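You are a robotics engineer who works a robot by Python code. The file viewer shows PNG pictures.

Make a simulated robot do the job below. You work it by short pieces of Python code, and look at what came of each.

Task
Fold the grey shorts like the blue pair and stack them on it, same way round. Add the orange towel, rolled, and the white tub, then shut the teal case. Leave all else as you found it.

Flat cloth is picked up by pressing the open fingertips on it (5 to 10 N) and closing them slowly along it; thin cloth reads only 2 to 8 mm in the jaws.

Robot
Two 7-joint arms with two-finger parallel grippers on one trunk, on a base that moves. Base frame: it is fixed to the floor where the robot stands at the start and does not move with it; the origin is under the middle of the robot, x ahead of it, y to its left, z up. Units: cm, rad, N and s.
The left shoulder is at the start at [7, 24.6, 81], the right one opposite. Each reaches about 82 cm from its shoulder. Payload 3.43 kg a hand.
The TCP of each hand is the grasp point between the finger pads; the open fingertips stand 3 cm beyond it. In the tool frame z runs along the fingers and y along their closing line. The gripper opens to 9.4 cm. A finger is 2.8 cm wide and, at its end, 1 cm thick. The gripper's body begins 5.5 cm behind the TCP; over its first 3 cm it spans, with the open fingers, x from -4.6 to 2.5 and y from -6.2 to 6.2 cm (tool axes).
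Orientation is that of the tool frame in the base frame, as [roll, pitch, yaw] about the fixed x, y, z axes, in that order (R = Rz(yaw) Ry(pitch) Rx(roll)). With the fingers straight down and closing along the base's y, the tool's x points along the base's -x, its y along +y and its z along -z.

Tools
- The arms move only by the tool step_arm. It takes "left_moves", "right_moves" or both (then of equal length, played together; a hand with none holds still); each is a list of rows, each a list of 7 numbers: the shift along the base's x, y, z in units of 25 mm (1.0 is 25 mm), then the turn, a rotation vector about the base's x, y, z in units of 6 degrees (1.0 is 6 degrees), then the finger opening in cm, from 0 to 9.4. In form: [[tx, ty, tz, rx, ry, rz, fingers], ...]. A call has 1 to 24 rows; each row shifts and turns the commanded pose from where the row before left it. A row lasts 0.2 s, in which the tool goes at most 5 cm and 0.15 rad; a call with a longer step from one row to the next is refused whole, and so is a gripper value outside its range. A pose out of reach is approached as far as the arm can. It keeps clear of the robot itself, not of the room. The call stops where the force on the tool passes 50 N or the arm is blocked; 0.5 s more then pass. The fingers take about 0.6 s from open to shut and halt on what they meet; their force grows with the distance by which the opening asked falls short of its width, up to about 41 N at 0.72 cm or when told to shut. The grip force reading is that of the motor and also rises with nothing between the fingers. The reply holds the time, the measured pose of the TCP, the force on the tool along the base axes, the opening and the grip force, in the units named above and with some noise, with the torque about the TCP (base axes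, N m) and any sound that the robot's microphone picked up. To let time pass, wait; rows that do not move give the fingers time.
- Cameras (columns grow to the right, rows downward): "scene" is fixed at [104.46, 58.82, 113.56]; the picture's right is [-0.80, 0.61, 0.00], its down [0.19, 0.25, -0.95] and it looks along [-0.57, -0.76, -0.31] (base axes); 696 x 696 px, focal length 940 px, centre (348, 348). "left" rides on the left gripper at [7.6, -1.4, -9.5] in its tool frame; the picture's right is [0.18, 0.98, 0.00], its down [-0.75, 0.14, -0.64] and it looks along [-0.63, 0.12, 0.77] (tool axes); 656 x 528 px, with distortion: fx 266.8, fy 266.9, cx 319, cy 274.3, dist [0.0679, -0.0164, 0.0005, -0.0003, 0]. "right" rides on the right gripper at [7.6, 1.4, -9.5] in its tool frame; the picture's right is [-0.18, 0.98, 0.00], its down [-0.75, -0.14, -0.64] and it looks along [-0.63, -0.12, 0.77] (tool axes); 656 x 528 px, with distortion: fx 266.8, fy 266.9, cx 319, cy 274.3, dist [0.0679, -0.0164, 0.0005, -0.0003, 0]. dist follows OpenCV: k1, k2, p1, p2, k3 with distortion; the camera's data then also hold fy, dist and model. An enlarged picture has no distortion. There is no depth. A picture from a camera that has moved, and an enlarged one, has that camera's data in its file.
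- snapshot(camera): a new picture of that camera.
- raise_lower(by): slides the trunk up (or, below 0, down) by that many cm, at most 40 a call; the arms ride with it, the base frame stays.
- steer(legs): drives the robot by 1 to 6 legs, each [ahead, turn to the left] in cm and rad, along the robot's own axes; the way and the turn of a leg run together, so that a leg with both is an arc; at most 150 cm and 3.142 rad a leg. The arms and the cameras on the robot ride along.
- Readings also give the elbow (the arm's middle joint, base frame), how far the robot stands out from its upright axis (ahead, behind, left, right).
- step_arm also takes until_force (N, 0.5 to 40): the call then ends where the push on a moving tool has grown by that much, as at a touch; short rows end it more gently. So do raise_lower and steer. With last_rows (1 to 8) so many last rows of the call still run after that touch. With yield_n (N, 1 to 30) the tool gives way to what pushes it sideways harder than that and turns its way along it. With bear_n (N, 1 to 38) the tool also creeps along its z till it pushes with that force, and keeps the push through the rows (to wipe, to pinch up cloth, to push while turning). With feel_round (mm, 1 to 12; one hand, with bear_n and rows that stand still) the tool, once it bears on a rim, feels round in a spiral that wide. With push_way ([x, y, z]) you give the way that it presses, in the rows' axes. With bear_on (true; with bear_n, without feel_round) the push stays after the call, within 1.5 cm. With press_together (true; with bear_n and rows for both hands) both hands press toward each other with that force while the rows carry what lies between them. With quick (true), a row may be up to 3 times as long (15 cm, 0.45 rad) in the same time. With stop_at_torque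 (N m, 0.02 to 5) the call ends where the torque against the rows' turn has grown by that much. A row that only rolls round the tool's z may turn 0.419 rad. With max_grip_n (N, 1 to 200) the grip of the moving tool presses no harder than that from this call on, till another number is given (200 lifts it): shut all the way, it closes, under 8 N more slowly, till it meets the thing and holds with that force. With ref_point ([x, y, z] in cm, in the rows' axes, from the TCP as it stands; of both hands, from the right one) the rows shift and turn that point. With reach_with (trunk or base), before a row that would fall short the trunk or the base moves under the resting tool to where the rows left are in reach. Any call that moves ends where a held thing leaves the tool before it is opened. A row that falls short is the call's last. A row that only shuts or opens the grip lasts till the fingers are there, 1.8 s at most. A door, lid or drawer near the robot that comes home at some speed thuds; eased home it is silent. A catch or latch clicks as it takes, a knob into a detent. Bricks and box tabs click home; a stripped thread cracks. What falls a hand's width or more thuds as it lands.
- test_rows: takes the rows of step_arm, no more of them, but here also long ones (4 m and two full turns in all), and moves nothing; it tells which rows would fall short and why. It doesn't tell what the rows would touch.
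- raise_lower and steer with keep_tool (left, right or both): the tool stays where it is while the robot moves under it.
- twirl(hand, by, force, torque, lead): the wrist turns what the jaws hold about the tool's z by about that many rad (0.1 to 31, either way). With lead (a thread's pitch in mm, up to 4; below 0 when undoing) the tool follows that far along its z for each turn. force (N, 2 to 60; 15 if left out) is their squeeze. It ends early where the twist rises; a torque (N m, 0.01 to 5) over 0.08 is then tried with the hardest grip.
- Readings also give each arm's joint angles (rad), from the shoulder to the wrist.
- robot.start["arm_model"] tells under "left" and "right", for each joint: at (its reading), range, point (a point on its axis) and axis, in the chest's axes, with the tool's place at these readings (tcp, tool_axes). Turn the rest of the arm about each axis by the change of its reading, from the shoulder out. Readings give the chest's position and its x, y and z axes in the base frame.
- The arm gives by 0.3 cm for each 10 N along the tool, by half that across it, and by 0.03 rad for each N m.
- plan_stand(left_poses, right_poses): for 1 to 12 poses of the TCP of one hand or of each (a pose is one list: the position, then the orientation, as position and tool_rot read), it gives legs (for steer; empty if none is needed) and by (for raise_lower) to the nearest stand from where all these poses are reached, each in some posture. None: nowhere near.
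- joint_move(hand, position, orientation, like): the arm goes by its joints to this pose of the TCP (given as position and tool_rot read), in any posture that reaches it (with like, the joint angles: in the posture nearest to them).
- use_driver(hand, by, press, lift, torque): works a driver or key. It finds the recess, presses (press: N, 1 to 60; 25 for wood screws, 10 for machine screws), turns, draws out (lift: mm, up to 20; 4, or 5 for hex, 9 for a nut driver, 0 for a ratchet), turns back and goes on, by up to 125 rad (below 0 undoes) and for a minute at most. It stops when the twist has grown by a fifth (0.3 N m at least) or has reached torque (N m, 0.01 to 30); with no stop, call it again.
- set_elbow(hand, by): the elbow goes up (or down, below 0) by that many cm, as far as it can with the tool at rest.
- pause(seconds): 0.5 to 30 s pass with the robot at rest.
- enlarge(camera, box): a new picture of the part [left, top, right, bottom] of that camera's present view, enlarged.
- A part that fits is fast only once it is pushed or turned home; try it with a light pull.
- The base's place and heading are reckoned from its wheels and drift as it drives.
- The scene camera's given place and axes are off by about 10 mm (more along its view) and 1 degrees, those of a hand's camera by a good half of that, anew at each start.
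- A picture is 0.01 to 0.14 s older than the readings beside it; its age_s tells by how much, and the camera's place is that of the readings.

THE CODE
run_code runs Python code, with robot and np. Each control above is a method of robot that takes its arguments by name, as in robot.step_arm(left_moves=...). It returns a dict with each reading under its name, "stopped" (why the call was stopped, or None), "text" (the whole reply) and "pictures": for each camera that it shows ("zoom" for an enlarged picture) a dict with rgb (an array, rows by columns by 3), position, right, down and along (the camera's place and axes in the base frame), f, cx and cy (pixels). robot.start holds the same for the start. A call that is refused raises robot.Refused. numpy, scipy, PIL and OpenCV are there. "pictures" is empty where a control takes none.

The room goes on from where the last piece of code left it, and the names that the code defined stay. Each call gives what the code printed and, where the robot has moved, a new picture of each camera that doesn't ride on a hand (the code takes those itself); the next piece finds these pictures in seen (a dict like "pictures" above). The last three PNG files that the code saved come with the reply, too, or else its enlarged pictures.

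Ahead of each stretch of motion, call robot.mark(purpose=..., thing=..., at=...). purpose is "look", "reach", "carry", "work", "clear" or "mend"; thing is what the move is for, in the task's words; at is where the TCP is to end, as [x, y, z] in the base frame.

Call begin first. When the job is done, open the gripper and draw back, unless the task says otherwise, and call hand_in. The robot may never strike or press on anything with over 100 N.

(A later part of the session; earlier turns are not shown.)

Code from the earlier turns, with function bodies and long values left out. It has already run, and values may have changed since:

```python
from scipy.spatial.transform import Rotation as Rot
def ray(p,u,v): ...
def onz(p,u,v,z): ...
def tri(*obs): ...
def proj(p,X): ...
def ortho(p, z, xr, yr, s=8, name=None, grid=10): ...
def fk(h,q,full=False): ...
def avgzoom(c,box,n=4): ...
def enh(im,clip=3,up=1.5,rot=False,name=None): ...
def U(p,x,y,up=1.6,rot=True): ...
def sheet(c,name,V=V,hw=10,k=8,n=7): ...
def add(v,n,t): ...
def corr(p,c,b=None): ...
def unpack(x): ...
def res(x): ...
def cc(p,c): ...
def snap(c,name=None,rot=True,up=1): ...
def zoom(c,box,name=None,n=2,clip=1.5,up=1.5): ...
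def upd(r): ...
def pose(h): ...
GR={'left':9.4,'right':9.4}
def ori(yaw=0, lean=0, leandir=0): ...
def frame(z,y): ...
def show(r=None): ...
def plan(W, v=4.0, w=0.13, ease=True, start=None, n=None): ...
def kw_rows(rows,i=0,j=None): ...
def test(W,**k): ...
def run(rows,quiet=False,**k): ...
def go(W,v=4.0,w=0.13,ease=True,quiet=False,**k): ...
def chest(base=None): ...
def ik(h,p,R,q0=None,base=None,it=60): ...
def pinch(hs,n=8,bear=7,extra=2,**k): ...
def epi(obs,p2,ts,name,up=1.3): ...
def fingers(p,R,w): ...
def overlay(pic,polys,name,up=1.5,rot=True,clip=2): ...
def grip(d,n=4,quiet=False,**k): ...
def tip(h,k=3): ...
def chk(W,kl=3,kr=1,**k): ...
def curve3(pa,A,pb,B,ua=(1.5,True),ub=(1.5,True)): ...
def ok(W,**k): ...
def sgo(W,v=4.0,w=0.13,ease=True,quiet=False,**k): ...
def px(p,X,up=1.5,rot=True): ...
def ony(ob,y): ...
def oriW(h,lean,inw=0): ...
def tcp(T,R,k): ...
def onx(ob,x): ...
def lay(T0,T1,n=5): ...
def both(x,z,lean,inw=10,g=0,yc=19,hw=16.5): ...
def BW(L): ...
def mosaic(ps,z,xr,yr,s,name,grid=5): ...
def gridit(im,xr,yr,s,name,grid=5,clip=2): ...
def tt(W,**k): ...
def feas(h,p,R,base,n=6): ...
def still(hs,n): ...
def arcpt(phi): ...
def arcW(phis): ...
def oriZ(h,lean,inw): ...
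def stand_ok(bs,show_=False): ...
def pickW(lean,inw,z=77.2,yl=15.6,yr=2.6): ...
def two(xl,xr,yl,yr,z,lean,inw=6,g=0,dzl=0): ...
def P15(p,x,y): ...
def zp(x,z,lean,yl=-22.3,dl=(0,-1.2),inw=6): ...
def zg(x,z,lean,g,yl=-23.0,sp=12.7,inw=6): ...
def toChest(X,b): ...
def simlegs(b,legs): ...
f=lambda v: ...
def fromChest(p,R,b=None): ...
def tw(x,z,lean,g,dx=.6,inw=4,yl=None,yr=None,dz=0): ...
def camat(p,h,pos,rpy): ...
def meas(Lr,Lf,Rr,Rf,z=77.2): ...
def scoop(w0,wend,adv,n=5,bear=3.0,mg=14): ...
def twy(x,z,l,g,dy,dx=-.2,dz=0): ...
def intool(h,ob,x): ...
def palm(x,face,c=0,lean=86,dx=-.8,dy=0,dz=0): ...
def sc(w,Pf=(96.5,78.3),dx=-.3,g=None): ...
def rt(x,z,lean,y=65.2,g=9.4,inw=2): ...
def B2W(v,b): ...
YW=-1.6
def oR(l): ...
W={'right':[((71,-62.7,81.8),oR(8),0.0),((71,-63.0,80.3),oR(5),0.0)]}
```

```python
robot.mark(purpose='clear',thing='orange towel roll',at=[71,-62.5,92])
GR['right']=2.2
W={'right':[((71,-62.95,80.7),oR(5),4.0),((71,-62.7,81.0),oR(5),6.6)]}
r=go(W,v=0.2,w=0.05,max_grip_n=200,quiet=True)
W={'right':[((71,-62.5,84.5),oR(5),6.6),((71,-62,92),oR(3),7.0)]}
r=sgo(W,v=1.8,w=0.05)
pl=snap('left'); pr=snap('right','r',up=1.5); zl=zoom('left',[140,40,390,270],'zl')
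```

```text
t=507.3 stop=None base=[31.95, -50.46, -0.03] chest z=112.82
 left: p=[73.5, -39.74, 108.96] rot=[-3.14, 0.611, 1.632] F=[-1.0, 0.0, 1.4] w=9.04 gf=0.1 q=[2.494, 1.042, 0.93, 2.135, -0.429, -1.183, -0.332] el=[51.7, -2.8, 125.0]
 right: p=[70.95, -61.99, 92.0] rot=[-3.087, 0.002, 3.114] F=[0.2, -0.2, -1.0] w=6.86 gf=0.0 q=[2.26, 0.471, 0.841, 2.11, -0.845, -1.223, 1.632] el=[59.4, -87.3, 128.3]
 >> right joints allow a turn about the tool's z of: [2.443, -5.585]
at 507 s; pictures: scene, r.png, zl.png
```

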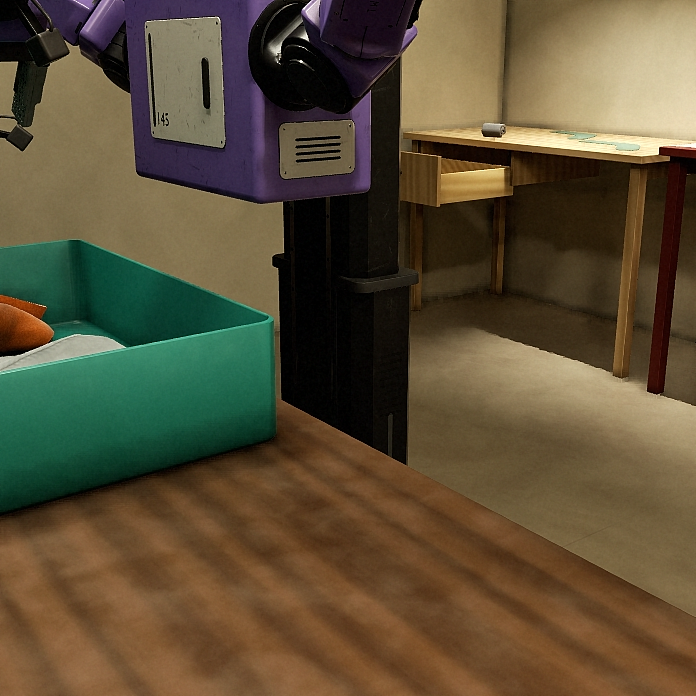

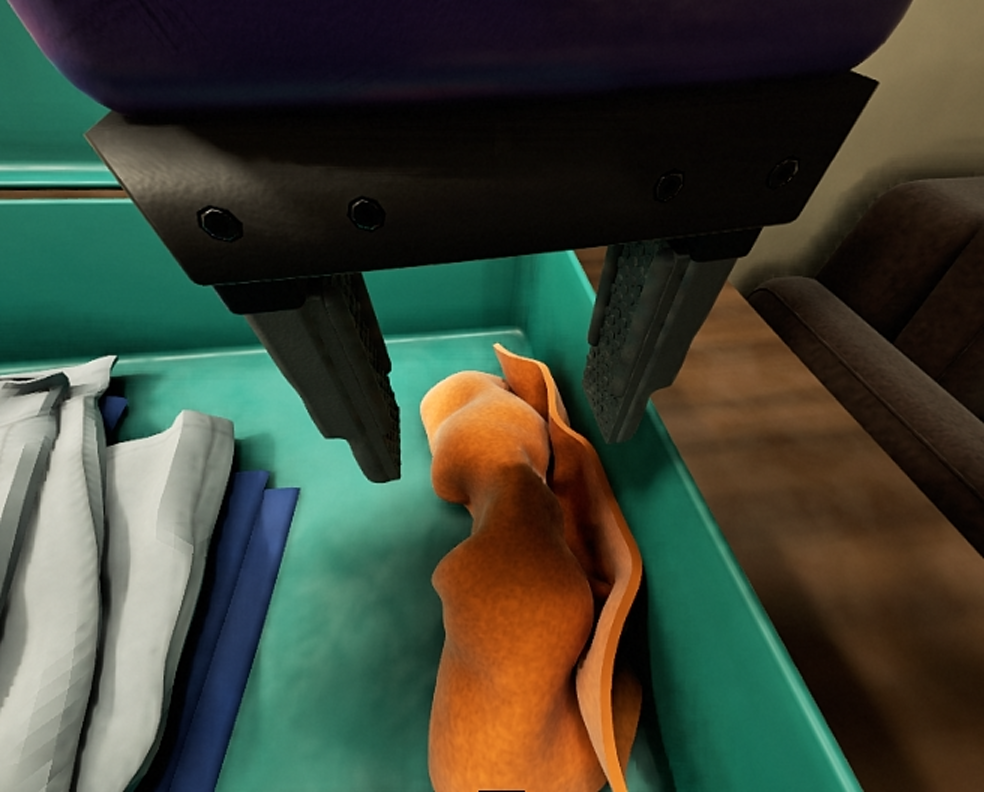

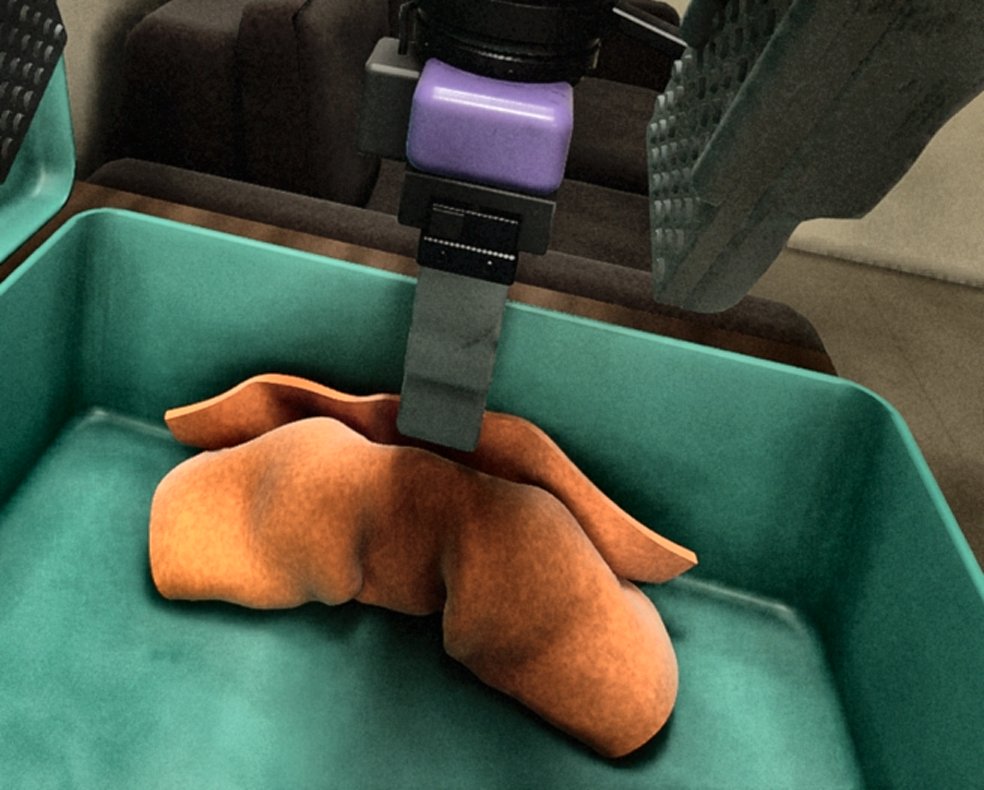

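```python
for nm,(x,y),zz in [('far rear bot',(160,597),76.6),('far rear top',(152,510),79.5),('near rear bot',(618,757),76.6),('near top',(677,680),79.5),('waist rear bot',(400,612),76.6),('near bulge',(450,655),77.5),('far bulge',(345,600),77.5)]:
    print(nm,np.round(onz(*U(zl,x,y,1.5),zz),1))
for nm,(x,y) in [('tail far',(167,412)),('tail hump',(275,375)),('tail near hump',(525,420)),('tail near',(695,560))]:
    print(nm,np.round(ony(U(zl,x,y,1.5),-68),1))
print(tri(U(zl,167,412,1.5),U(pr,495,345,1.5)))
print(tri(U(zl,325,418,1.5),U(pr,495,392,1.5)))
mosaic([pr],79,(54,92),(-72,-46),22,'m1',grid=2)
zs=zoom('scene',[0,260,120,380],'zs')
```

```text
far rear bot [ 80.8 -59.4  76.6]
far rear top [ 81.9 -60.7  79.5]
near rear bot [ 62.3 -58.4  76.6]
near top [ 60.5 -59.6  79.5]
waist rear bot [ 70.9 -61.9  76.6]
near bulge [ 68.8 -59.8  77.5]
far bulge [ 73.2 -60.9  77.5]
tail far [ 83.8 -68.   78.2]
tail hump [ 78.6 -68.   81.9]
tail near hump [ 66.7 -68.   82.7]
tail near [ 58.1 -68.   77.5]
(array([ 82.82, -64.77,  81.  ]), [0.03, 0.03])
(array([ 75.51, -63.03,  84.52]), [0.3, 0.3])
at 507 s; pictures: m1.png, zs.png
```

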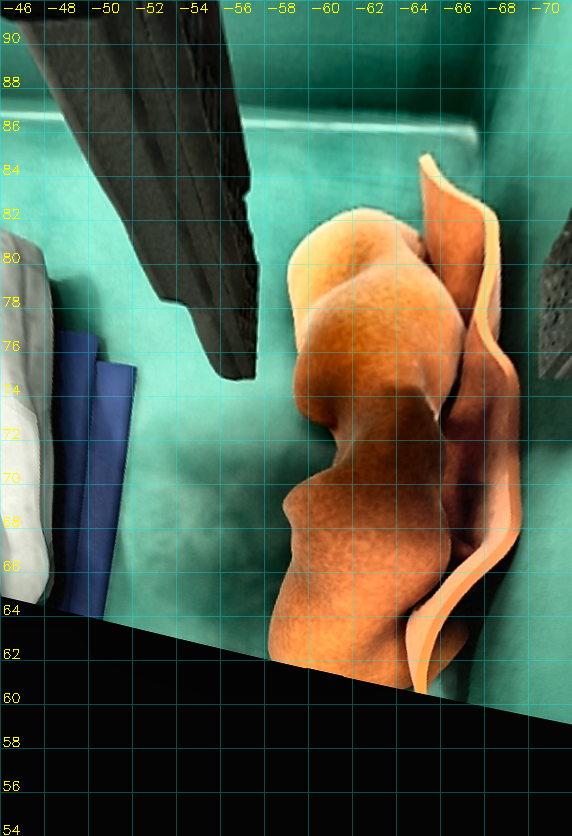

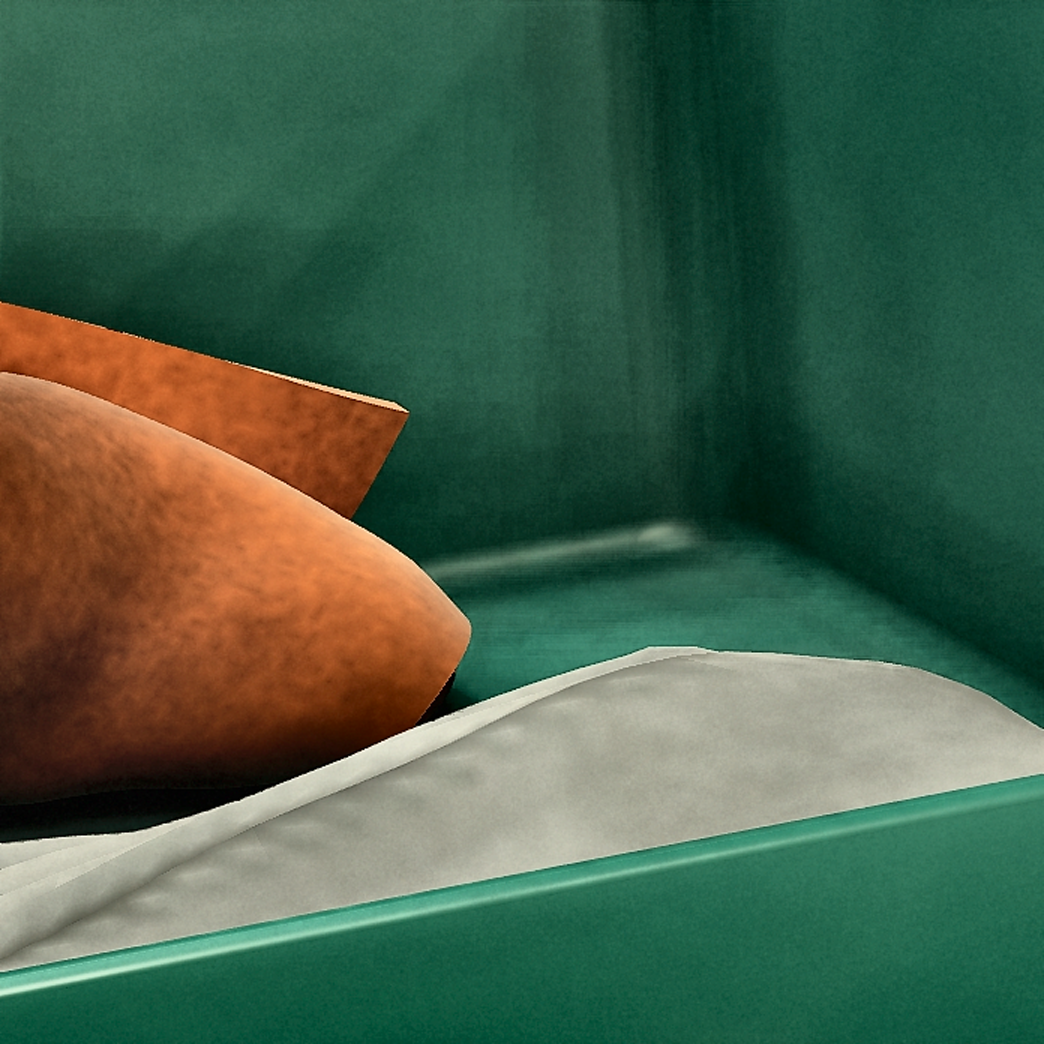

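```python
zr=zoom('right',[200,170,400,340],'zr')
for (x,y) in [(652,405),(720,535),(858,790),(568,255)]:
    print('rim',np.round(onz(*U(pr,x,y,1.5),88),2))
print('floor corner',np.round(onz(*U(pr,520,331,1.5),76.4),1),np.round(onz(*U(pr,130,358,1.5),76.4),1),'far rim',np.round(onz(*U(pr,60,200,1.5),88),1))
print(tri(U(zl,275,375,1.5),U(pr,543,365,1.5)))
print(tri(U(zl,525,420,1.5),U(pr,637,560,1.5)))
print(tri(U(zl,95,410,1.5),U(pr,520,331,1.5)))
```

```text
rim [ 71.38 -68.71  88.  ]
rim [ 66.14 -68.47  88.  ]
rim [ 60.5  -68.29  88.  ]
rim [ 82.43 -68.74  88.  ]
floor corner [ 88.7 -68.5  76.4] [ 90.1 -38.3  76.4] far rim [ 90.8 -41.3  88. ]
(array([ 78.4 , -66.7 ,  83.04]), [0.16, 0.16])
(array([ 66.87, -67.52,  83.14]), [0.13, 0.13])
(array([ 87.78, -68.11,  77.22]), [0.08, 0.08])
at 507 s; pictures: zr.png
```

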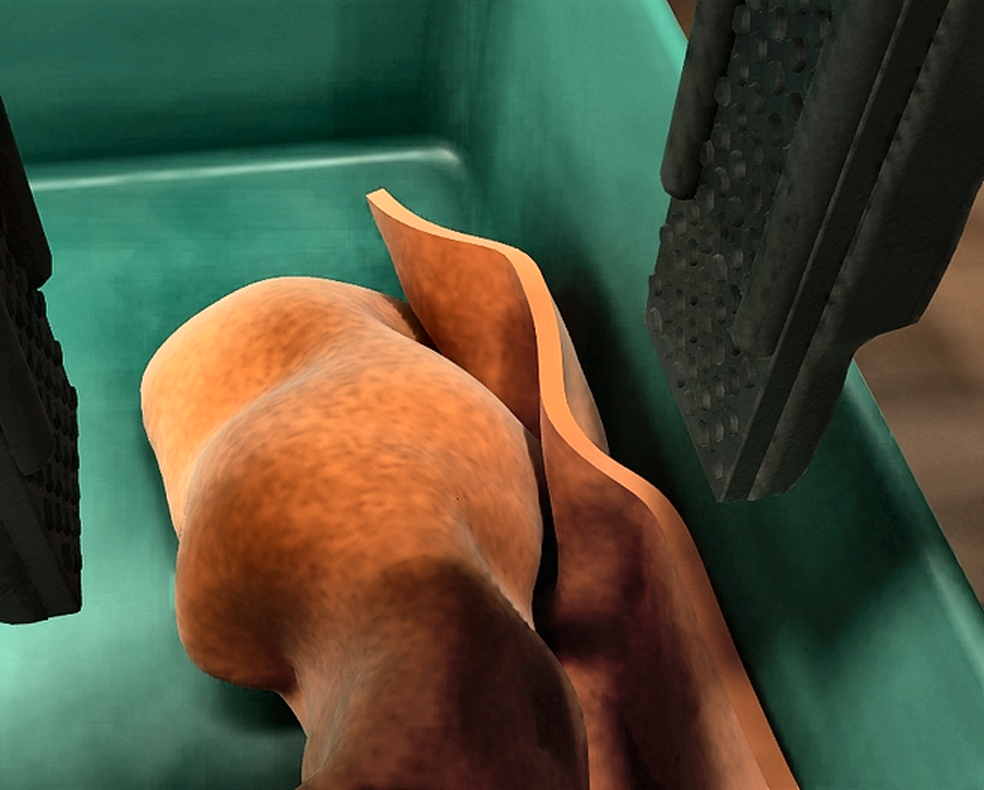

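```python
def oF(side,fwd): return Rot.from_euler('z',YW,degrees=True)*Rot.from_rotvec([0,-np.radians(fwd),0])*ori(0,side,-90)
def tp(T,R,g): return (tcp(T,R,3),R,g)
Rg=oF(10,20)
W={'right':[tp((80,-62.9,88.5),oF(8,14),8.6),tp((82.8,-63.0,84),Rg,8.8),tp((82.4,-63.0,79.3),Rg,8.8),tp((80.0,-62.95,78.0),Rg,8.8)]}
robot.mark(purpose='mend',thing='orange towel roll',at=[float(v) for v in W['right'][-1][0]])
r=sgo(W,v=1.8,w=0.09)
pl=snap('left'); pr=snap('right','r',up=1.5); zl=zoom('left',[140,40,390,270],'zl')
```

```text
t=510.4 stop=None base=[31.95, -50.46, -0.03] chest z=112.75
 left: p=[73.5, -39.73, 108.97] rot=[-3.14, 0.611, 1.632] F=[-0.6, -0.1, 1.3] w=9.04 gf=0.0 q=[2.494, 1.042, 0.932, 2.135, -0.428, -1.185, -0.332] el=[51.7, -2.8, 125.0]
 right: p=[79.08, -62.42, 80.75] rot=[-2.969, 0.346, 3.114] F=[0.1, 0.6, -0.9] w=8.78 gf=0.3 q=[2.032, 0.178, 0.654, 1.902, -1.487, -1.005, 2.009] el=[64.6, -79.7, 123.5]
 >> right joints allow a turn about the tool's z of: [1.047, -4.887]
at 510 s; pictures: scene, r.png, zl.png
```

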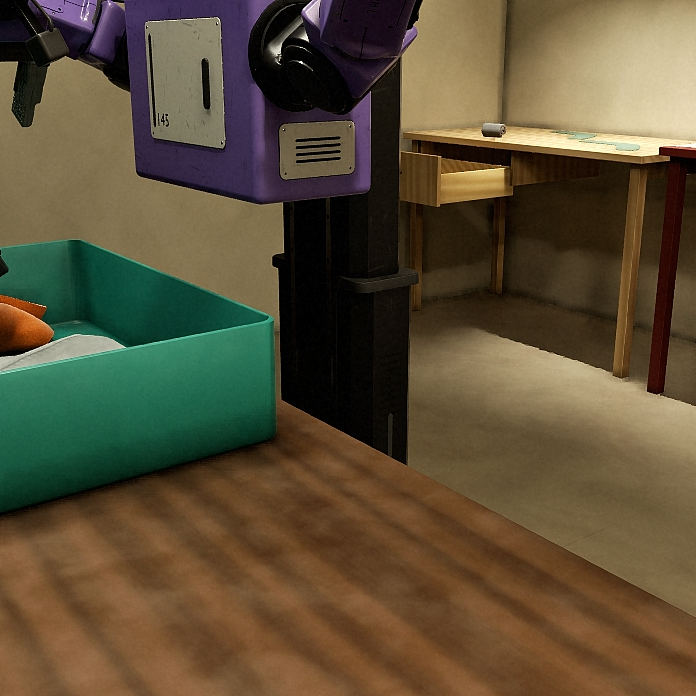

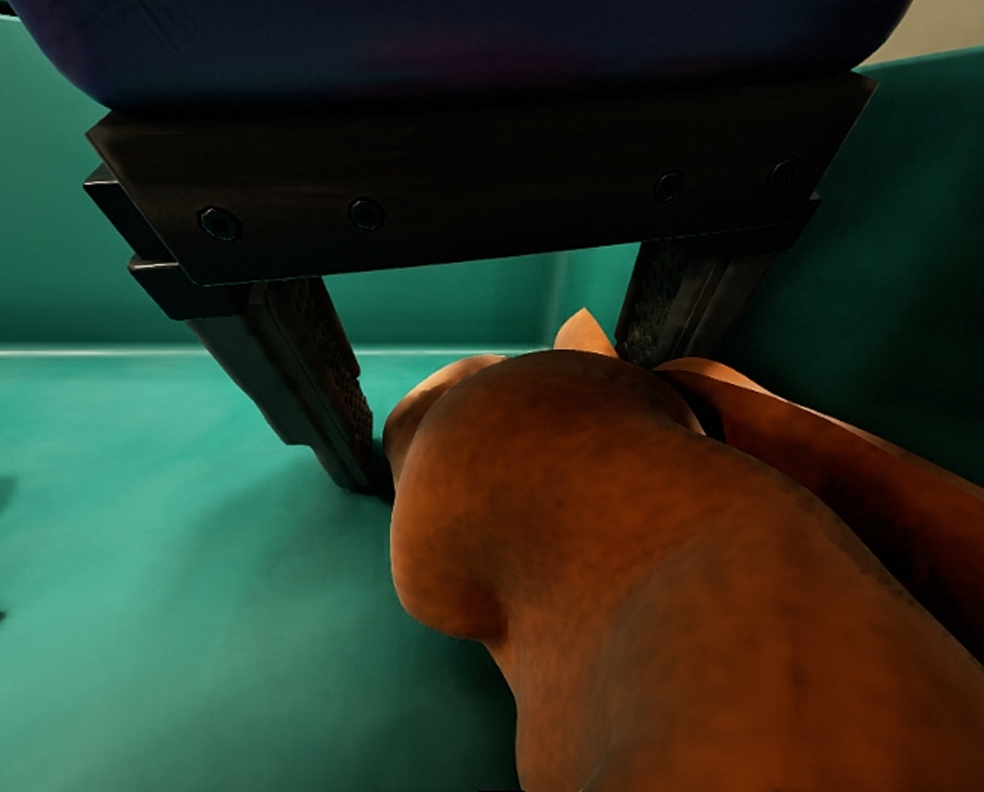

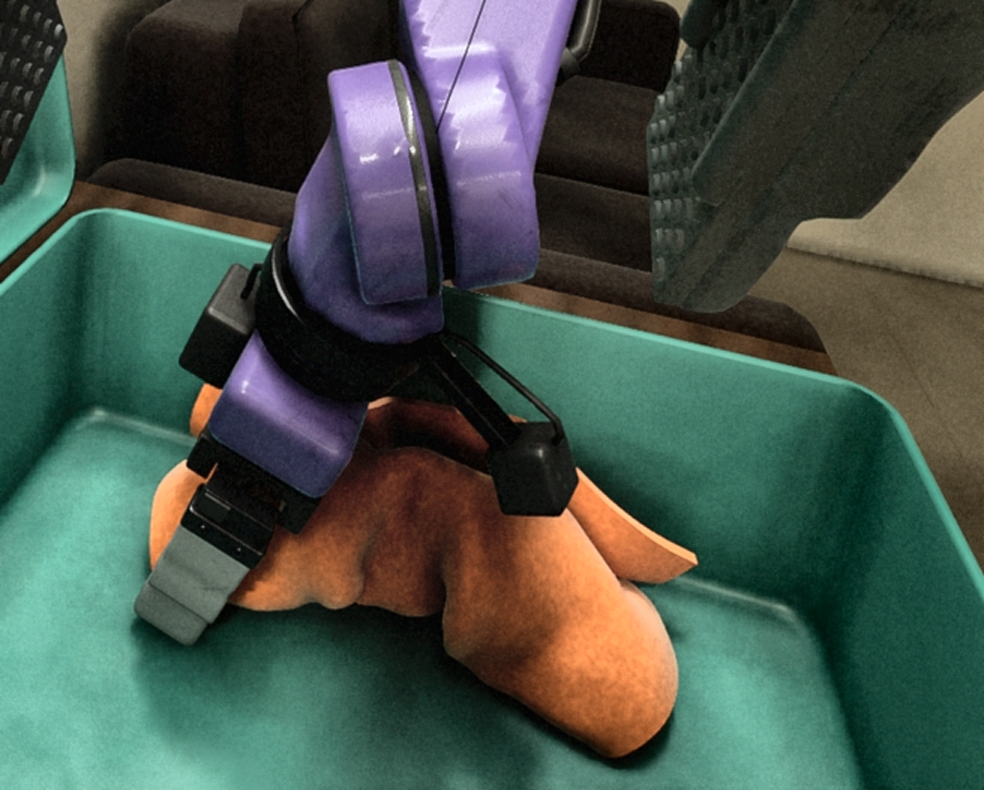

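```python
r=grip({'right':4.4},n=5,quiet=True)
r=run({'right':np.array([[0,0,0,0,0,0,0.0]]*3)},False,max_grip_n=6)
pl=snap('left'); pr=snap('right','r',up=1.5); zl=zoom('left',[140,40,390,270],'zl')
```

```text
t=514.0 stop=None base=[31.95, -50.46, -0.03] chest z=112.75
 left: p=[73.49, -39.73, 108.97] rot=[-3.14, 0.611, 1.632] F=[-0.7, -0.2, 1.3] w=9.04 gf=0.1 q=[2.494, 1.042, 0.932, 2.135, -0.428, -1.185, -0.332] el=[51.7, -2.8, 125.0]
 right: p=[79.01, -62.36, 80.82] rot=[-2.969, 0.347, 3.114] F=[0.7, 1.6, 0.5] w=3.5 gf=3.6 q=[2.035, 0.176, 0.654, 1.904, -1.487, -1.005, 2.011] el=[64.6, -79.6, 123.6]
 >> right joints allow a turn about the tool's z of: [1.047, -4.887]
at 514 s; pictures: scene, r.png, zl.png
```

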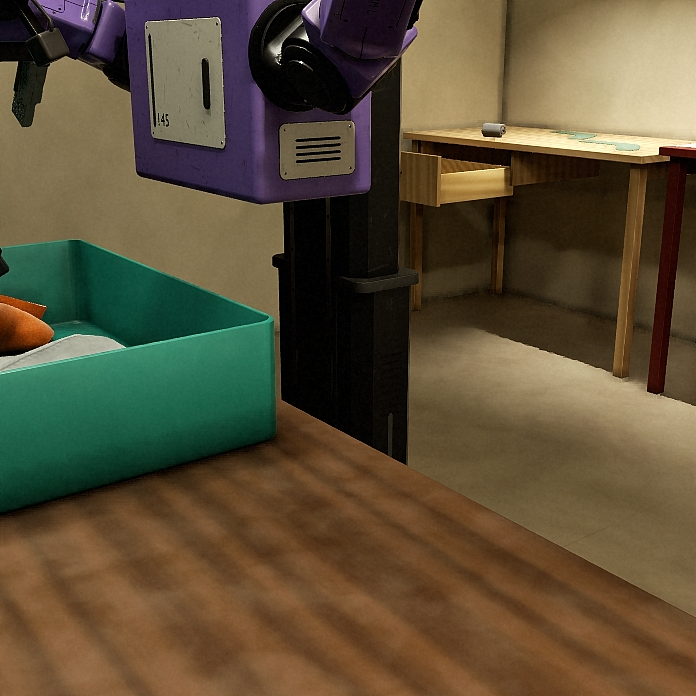

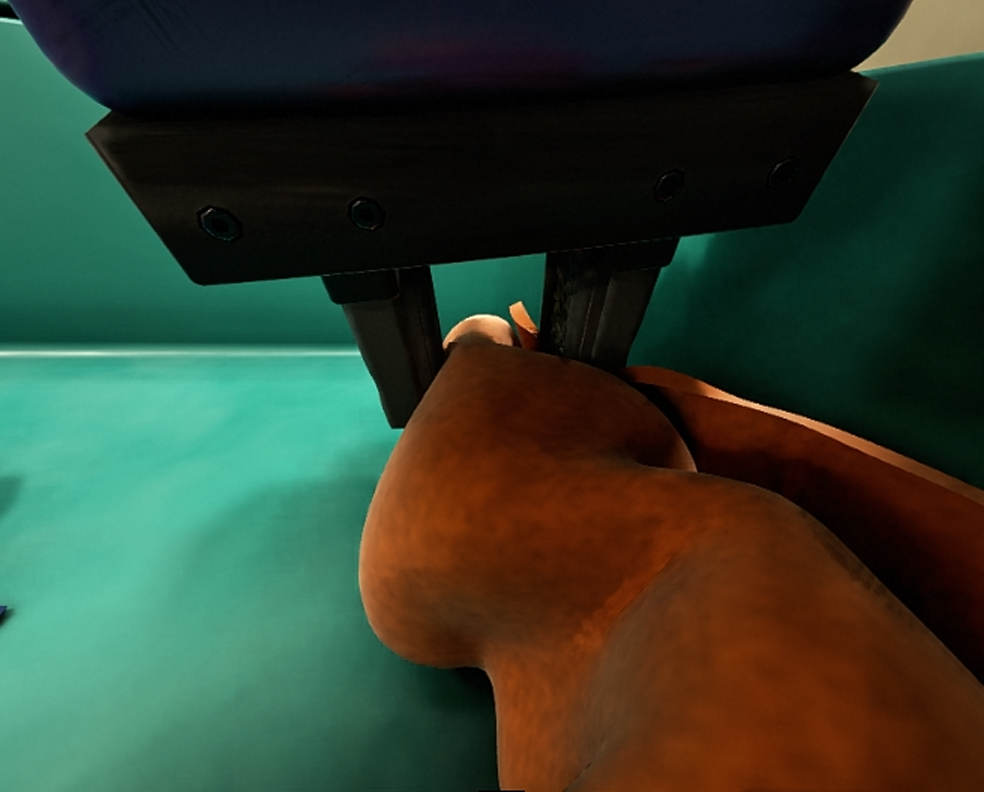

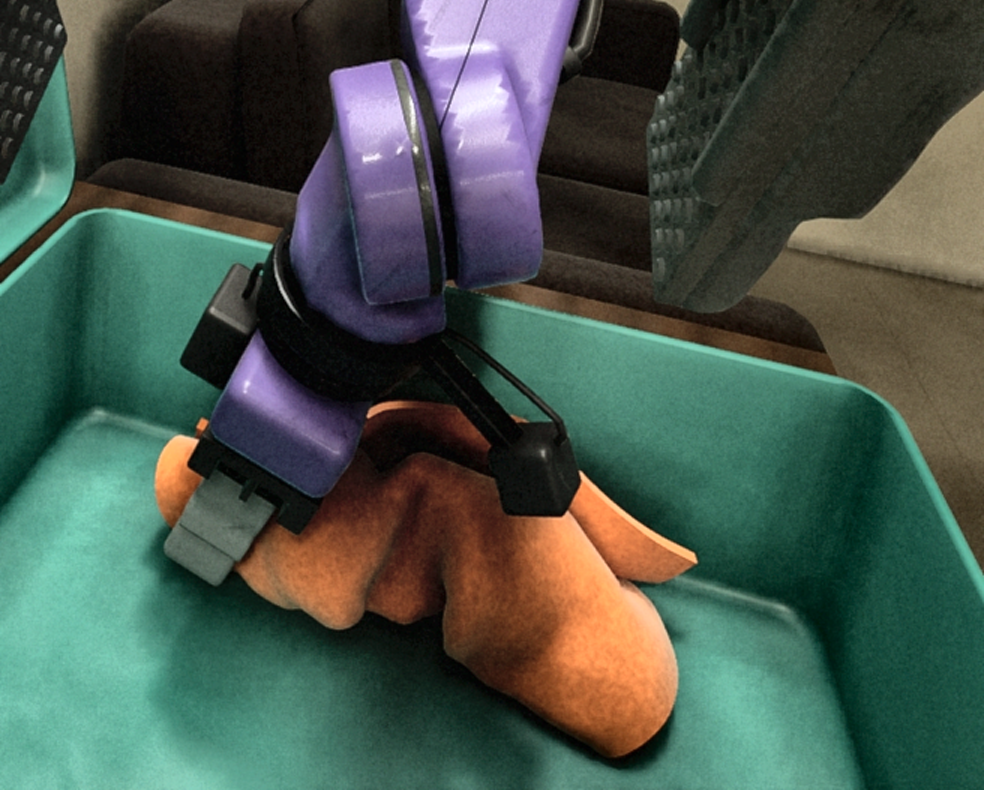

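```python
W={'right':[tp((82.5,-63.2,78.7),oF(10,23),0.0),tp((85.3,-63.5,78.5),oF(9,26),0.0)]}
robot.mark(purpose='mend',thing='orange towel roll',at=[float(v) for v in W['right'][-1][0]])
r=sgo(W,v=0.9,w=0.05)
pl=snap('left'); pr=snap('right','r',up=1.5); zl=zoom('left',[140,40,390,270],'zl')
```

```text
t=515.9 stop=None base=[31.94, -50.46, -0.03] chest z=112.79
 left: p=[73.48, -39.74, 108.98] rot=[-3.14, 0.611, 1.632] F=[-0.8, 0.1, 1.1] w=9.04 gf=0.0 q=[2.494, 1.042, 0.93, 2.135, -0.428, -1.185, -0.332] el=[51.7, -2.8, 125.0]
 right: p=[83.99, -63.07, 81.11] rot=[-2.983, 0.45, 3.11] F=[-1.2, 0.8, -1.1] w=3.17 gf=3.9 q=[2.0, 0.18, 0.639, 1.792, -1.59, -0.97, 2.002] el=[64.9, -79.8, 122.6]
 >> right joints allow a turn about the tool's z of: [0.873, -4.887]
at 516 s; pictures: scene, r.png, zl.png
```

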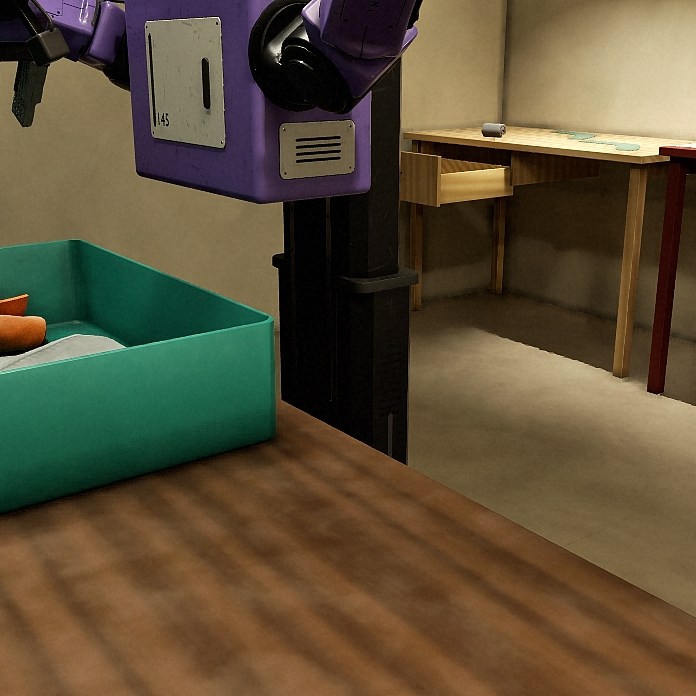

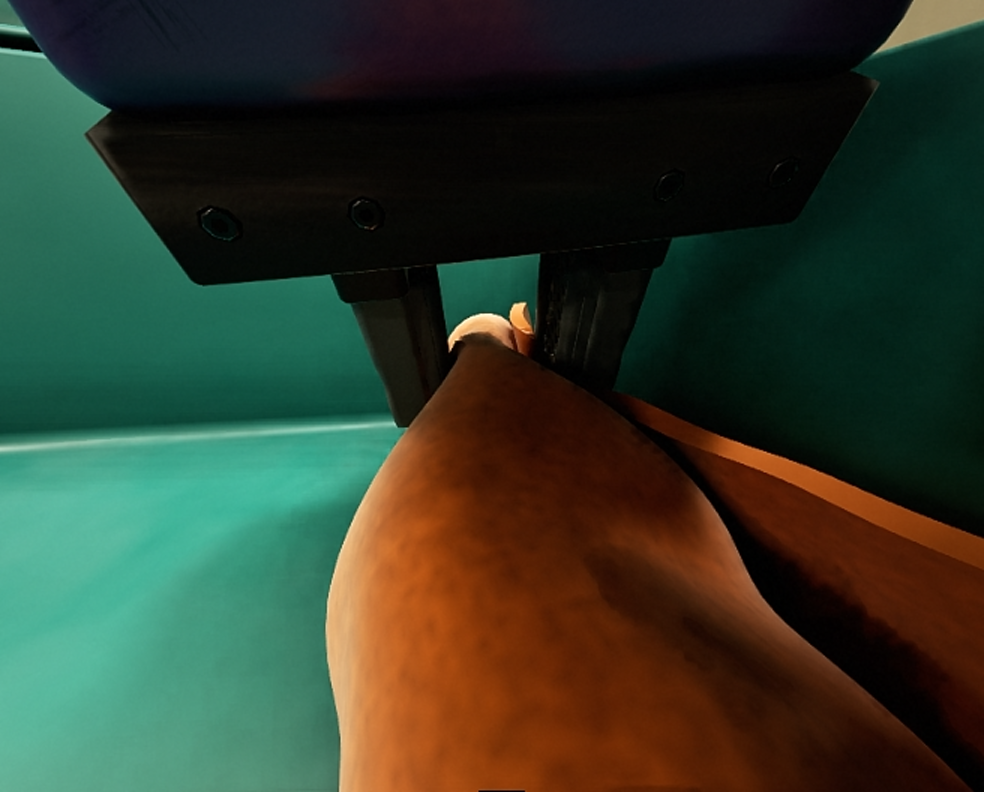

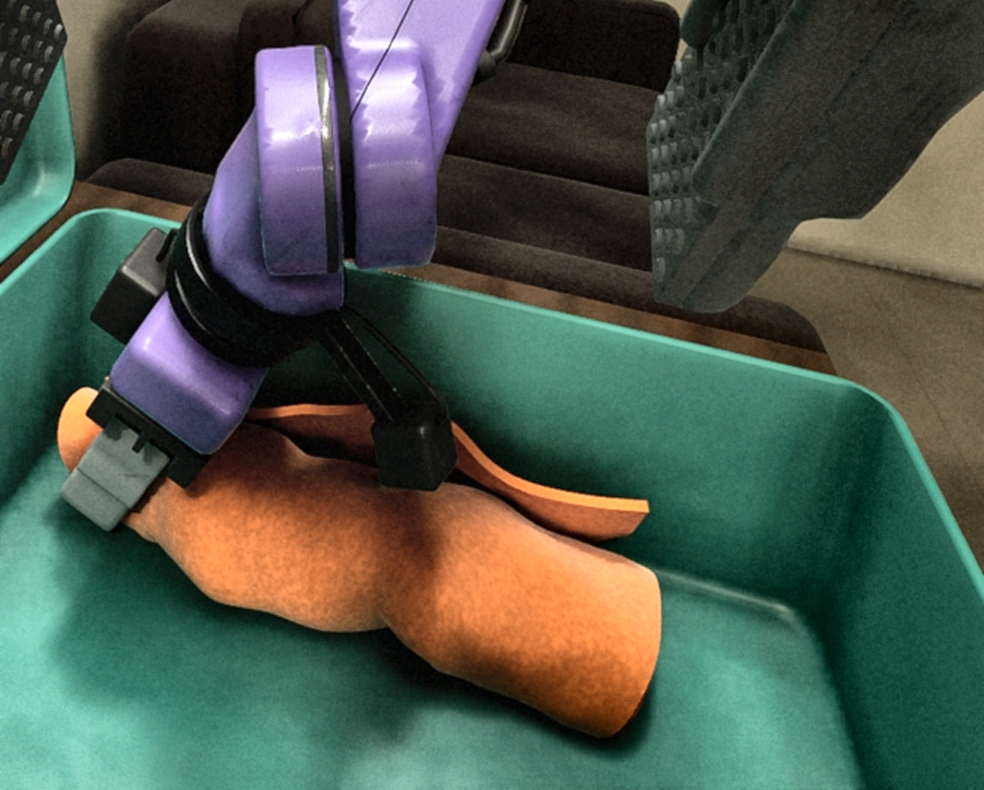

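```python
robot.mark(purpose='clear',thing='orange towel roll',at=[81,-64,96])
GR['right']=3.2
W={'right':[tp((85.2,-63.5,78.1),oF(9,25),4.2),tp((85.2,-63.3,78.1),oF(9,25),7.4)]}
r=go(W,v=0.15,w=0.05,max_grip_n=200,quiet=True)
W={'right':[tp((85.0,-63.3,84.5),oF(9,25),7.4),tp((83,-64,93),oF(4,25),8.0)]}
r=sgo(W,v=2.0,w=0.06)
pl=snap('left'); pr=snap('right','r',up=1.5); zl=zoom('left',[140,40,390,270],'zl')
```

```text
t=519.6 stop=None base=[31.95, -50.46, -0.03] chest z=112.68
 left: p=[73.5, -39.75, 108.97] rot=[-3.14, 0.611, 1.632] F=[-0.9, -0.1, 1.2] w=9.04 gf=0.0 q=[2.496, 1.04, 0.932, 2.133, -0.426, -1.187, -0.33] el=[51.7, -2.8, 124.9]
 right: p=[81.71, -63.71, 95.67] rot=[-3.067, 0.433, 3.117] F=[0.2, 1.6, -1.6] w=7.92 gf=0.1 q=[2.36, 0.421, 0.754, 2.023, -1.255, -1.07, 1.737] el=[58.3, -86.1, 130.5]
 >> right joints allow a turn about the tool's z of: [2.269, -4.887]
at 520 s; pictures: scene, r.png, zl.png
```

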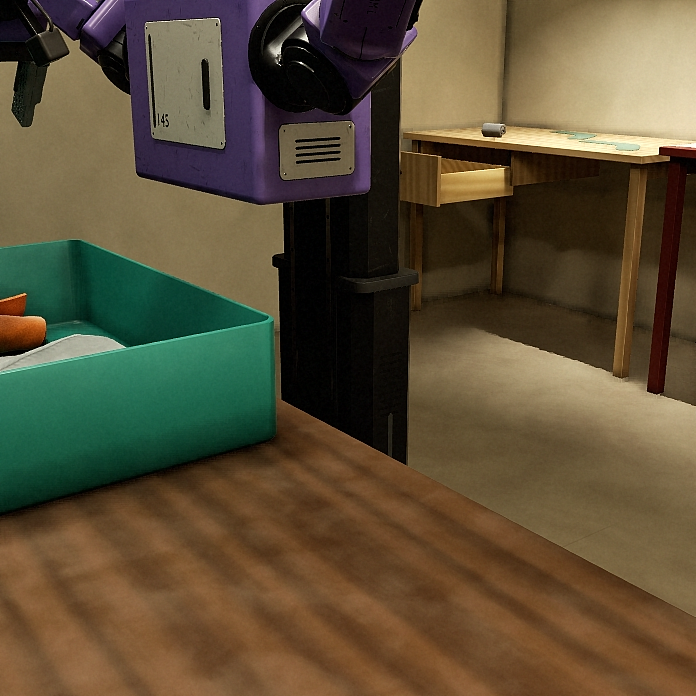

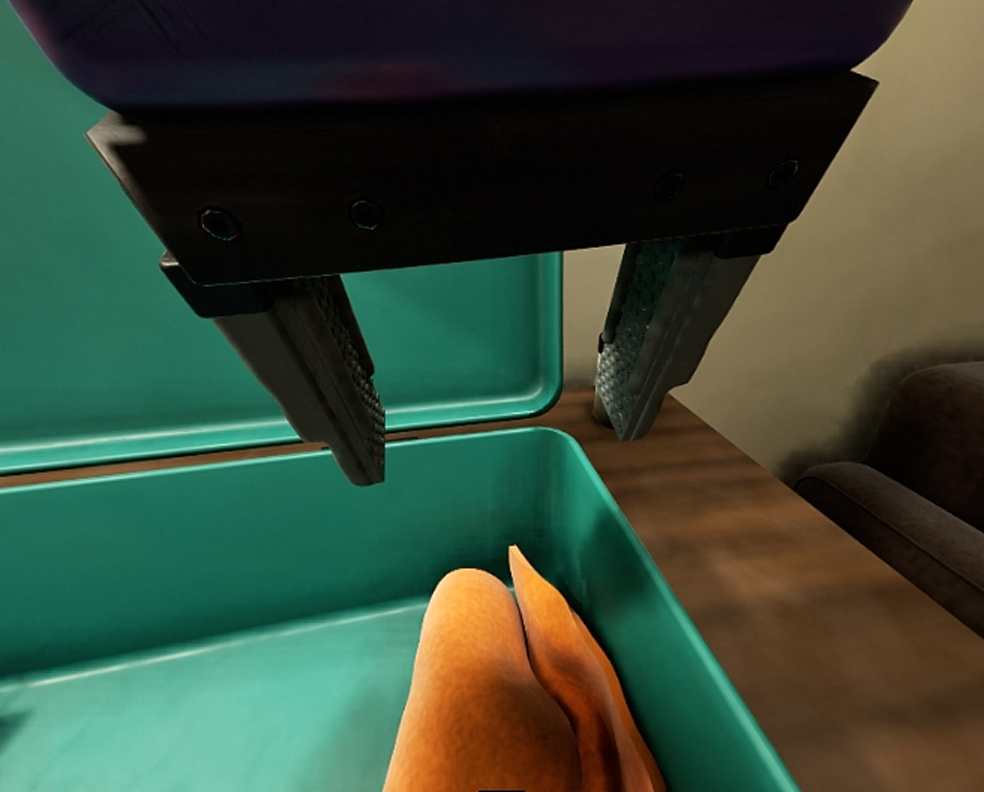

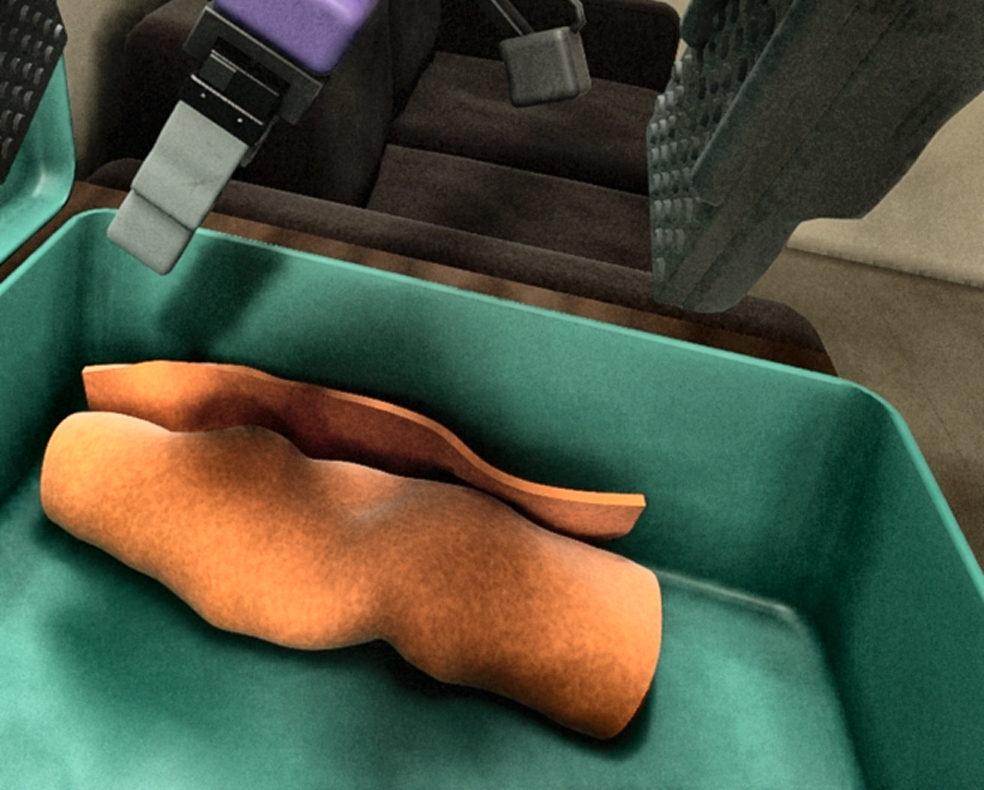

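```python
Rt=ori(-5,40,-5)
W={'right':[((82,-72,97.5),ori(-3,30,-3),8.6),((86,-81,97),ori(-5,36,-5),9.2),((94,-83.5,94),Rt,9.4)]}
robot.mark(purpose='reach',thing='white tub',at=[106.4,-84.6,83])
pr0=pr
r=sgo(W,v=3.5,w=0.1)
pr=snap('right','r',up=1.5); zr=zoom('right',[240,160,420,320],'zr')
```

```text
t=522.0 stop=None base=[31.94, -50.46, -0.03] chest z=112.79
 left: p=[73.49, -39.75, 108.97] rot=[-3.14, 0.609, 1.632] F=[-0.4, -0.2, 0.6] w=9.04 gf=0.0 q=[2.494, 1.042, 0.93, 2.135, -0.428, -1.185, -0.332] el=[51.7, -2.8, 125.0]
 right: p=[93.95, -83.49, 94.01] rot=[3.136, 0.698, 3.049] F=[-0.4, 1.6, -2.0] w=9.11 gf=0.1 q=[2.232, 0.829, 0.581, 1.751, -1.733, -0.717, 1.361] el=[55.1, -96.3, 123.6]
 >> right joints allow a turn about the tool's z of: [1.571, -5.76]
at 522 s; pictures: scene, r.png, zr.png
```

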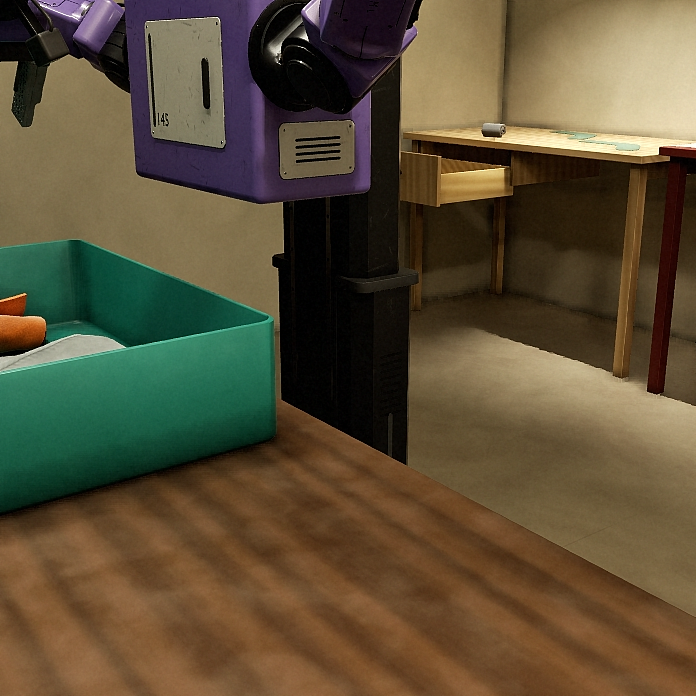

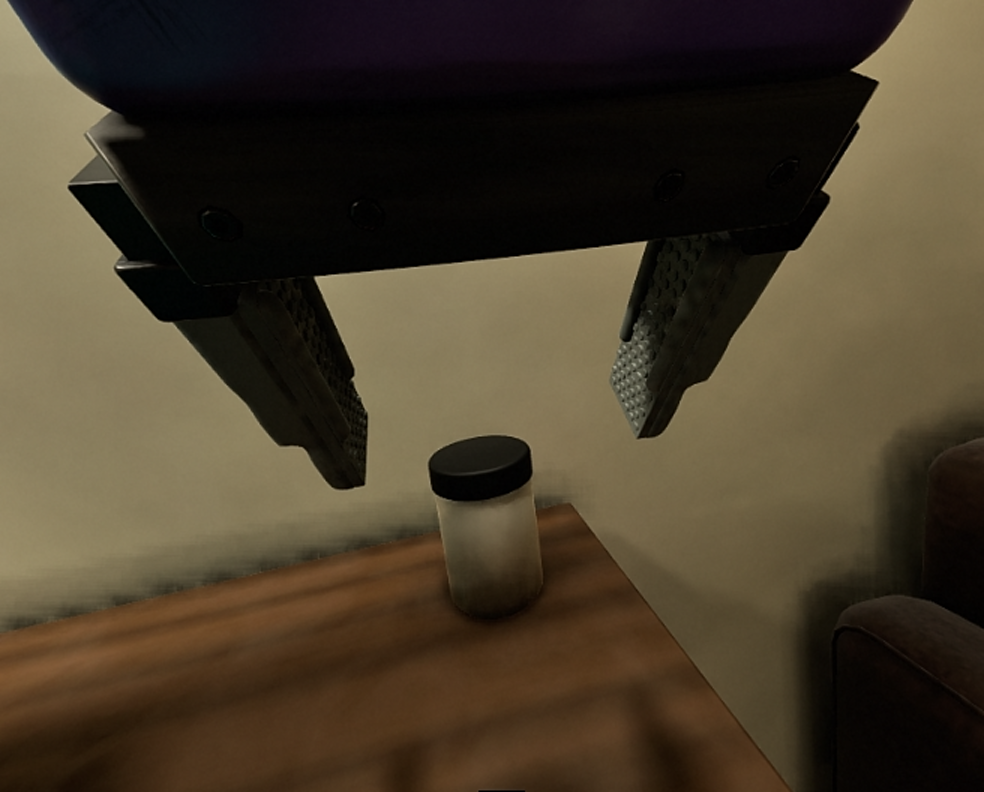

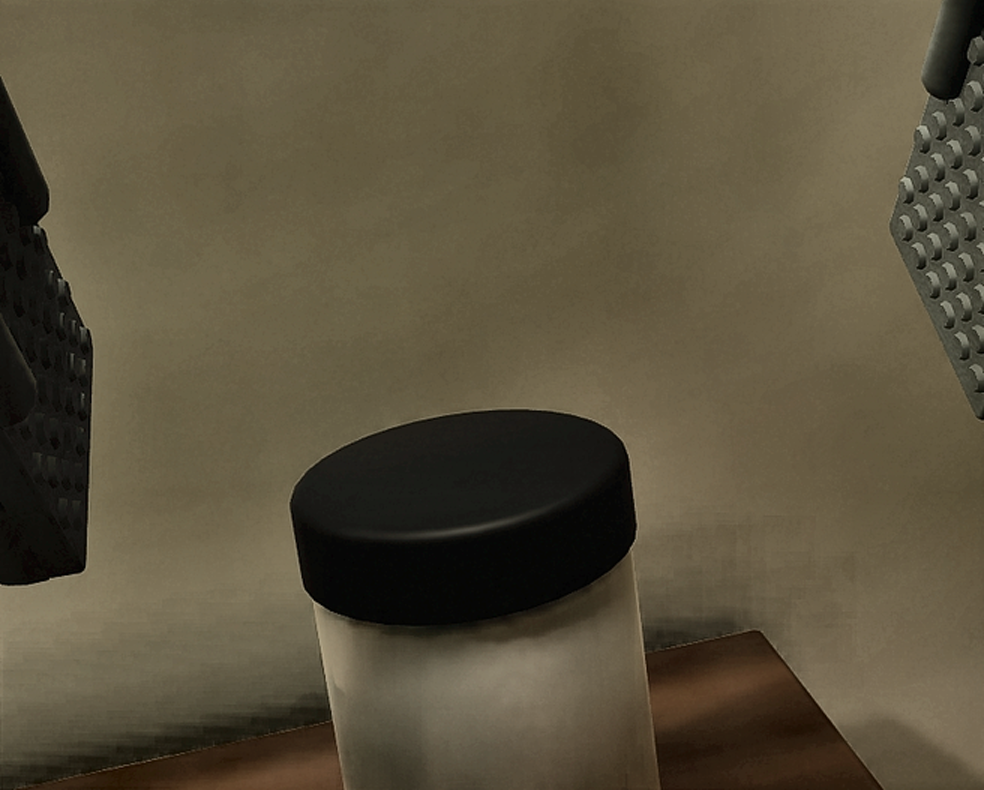

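```python
print('base front',np.round(onz(*U(pr,500,618,1.5),75.95),2),'base L',np.round(onz(*U(pr,451,598,1.5),76.2),2),'base R',np.round(onz(*U(pr,544,585,1.5),76.2),2))
for zz in (85.6,86.05):
    A=onz(*U(zr,291,500,1.5),zz);Bq=onz(*U(zr,627,447,1.5),zz);C=onz(*U(zr,462,530,1.5),zz);D=onz(*U(zr,455,414,1.5),zz)
    print(zz,np.round(A,2),np.round(Bq,2),np.round((A+Bq)/2,2),np.linalg.norm(A-Bq),np.round(C,2),np.round(D,2))
o=pr['position'];print(o)
def rr(ob):
    o,d=ray(*ob);return o,d
oL,dL=rr(U(zr,314,605,1.5));oR_,dR=rr(U(zr,632,552,1.5))
aL=np.arctan2(dL[1],dL[0]);aR=np.arctan2(dR[1],dR[0]);h=(aL-aR)/2;am=(aL+aR)/2
for D in (6.8,):
    dist=D/2/np.sin(h);print('centre',o[:2]+dist*np.array([np.cos(am),np.sin(am)]))
f=onz(*U(pr,500,618,1.5),75.95);df=np.linalg.norm(f[:2]-o[:2]);rad=df*np.sin(h)/(1-np.sin(h));print('r',rad,o[:2]+(df+rad)*np.array([np.cos(am),np.sin(am)]))
print('cap bottom',onx(U(zr,470,618,1.5),f[0]-0.1))
```

```text
base front [105.53 -83.95  75.95] base L [108.26 -81.07  76.2 ] base R [106.98 -87.51  76.2 ]
85.6 [110.01 -80.9   85.6 ] [109.15 -88.17  85.6 ] [109.58 -84.54  85.6 ] 7.317453012361925 [106.55 -84.02  85.6 ] [113.68 -85.1   85.6 ]
86.05 [108.79 -80.91  86.05] [107.97 -87.86  86.05] [108.38 -84.38  86.05] 6.99495899829315 [105.48 -83.89  86.05] [112.3  -84.93  86.05]
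[ 82.34609538 -81.11638983  95.81058907]
centre [108.87263565 -84.42541671]
r 3.4029286856350445 [108.89548503 -84.42826704]
cap bottom [105.4 -83.8  84.3]
at 522 s; pictures: none, as the robot has not moved
```

```python
Rt=ori(-5,42,-5)
Pt=np.array([108.85-0.65,-84.43+0.06,82.7]); ax=Rt.apply([0,0,1])
W={'right':[(Pt-ax*7.5,Rt,9.4),(Pt,Rt,9.4)]}
robot.mark(purpose='reach',thing='white tub',at=[float(v) for v in Pt])
r=sgo(W,v=2.5,w=0.1)
pr=snap('right','r',up=1.5)
```

```text
t=524.4 stop=None base=[31.94, -50.46, -0.03] chest z=112.69
 left: p=[73.49, -39.76, 108.98] rot=[-3.14, 0.609, 1.632] F=[-0.5, -0.3, 1.1] w=9.04 gf=0.0 q=[2.496, 1.04, 0.932, 2.133, -0.426, -1.187, -0.33] el=[51.7, -2.8, 125.0]
 right: p=[108.27, -84.37, 82.74] rot=[-3.136, 0.733, 3.056] F=[-0.1, 2.1, -1.5] w=9.11 gf=0.0 q=[1.564, 0.401, 0.845, 0.737, -1.295, -0.487, 0.705] el=[65.0, -85.7, 110.5]
 >> right joints allow a turn about the tool's z of: [3.491, -3.665]
at 524 s; pictures: scene, r.png
```

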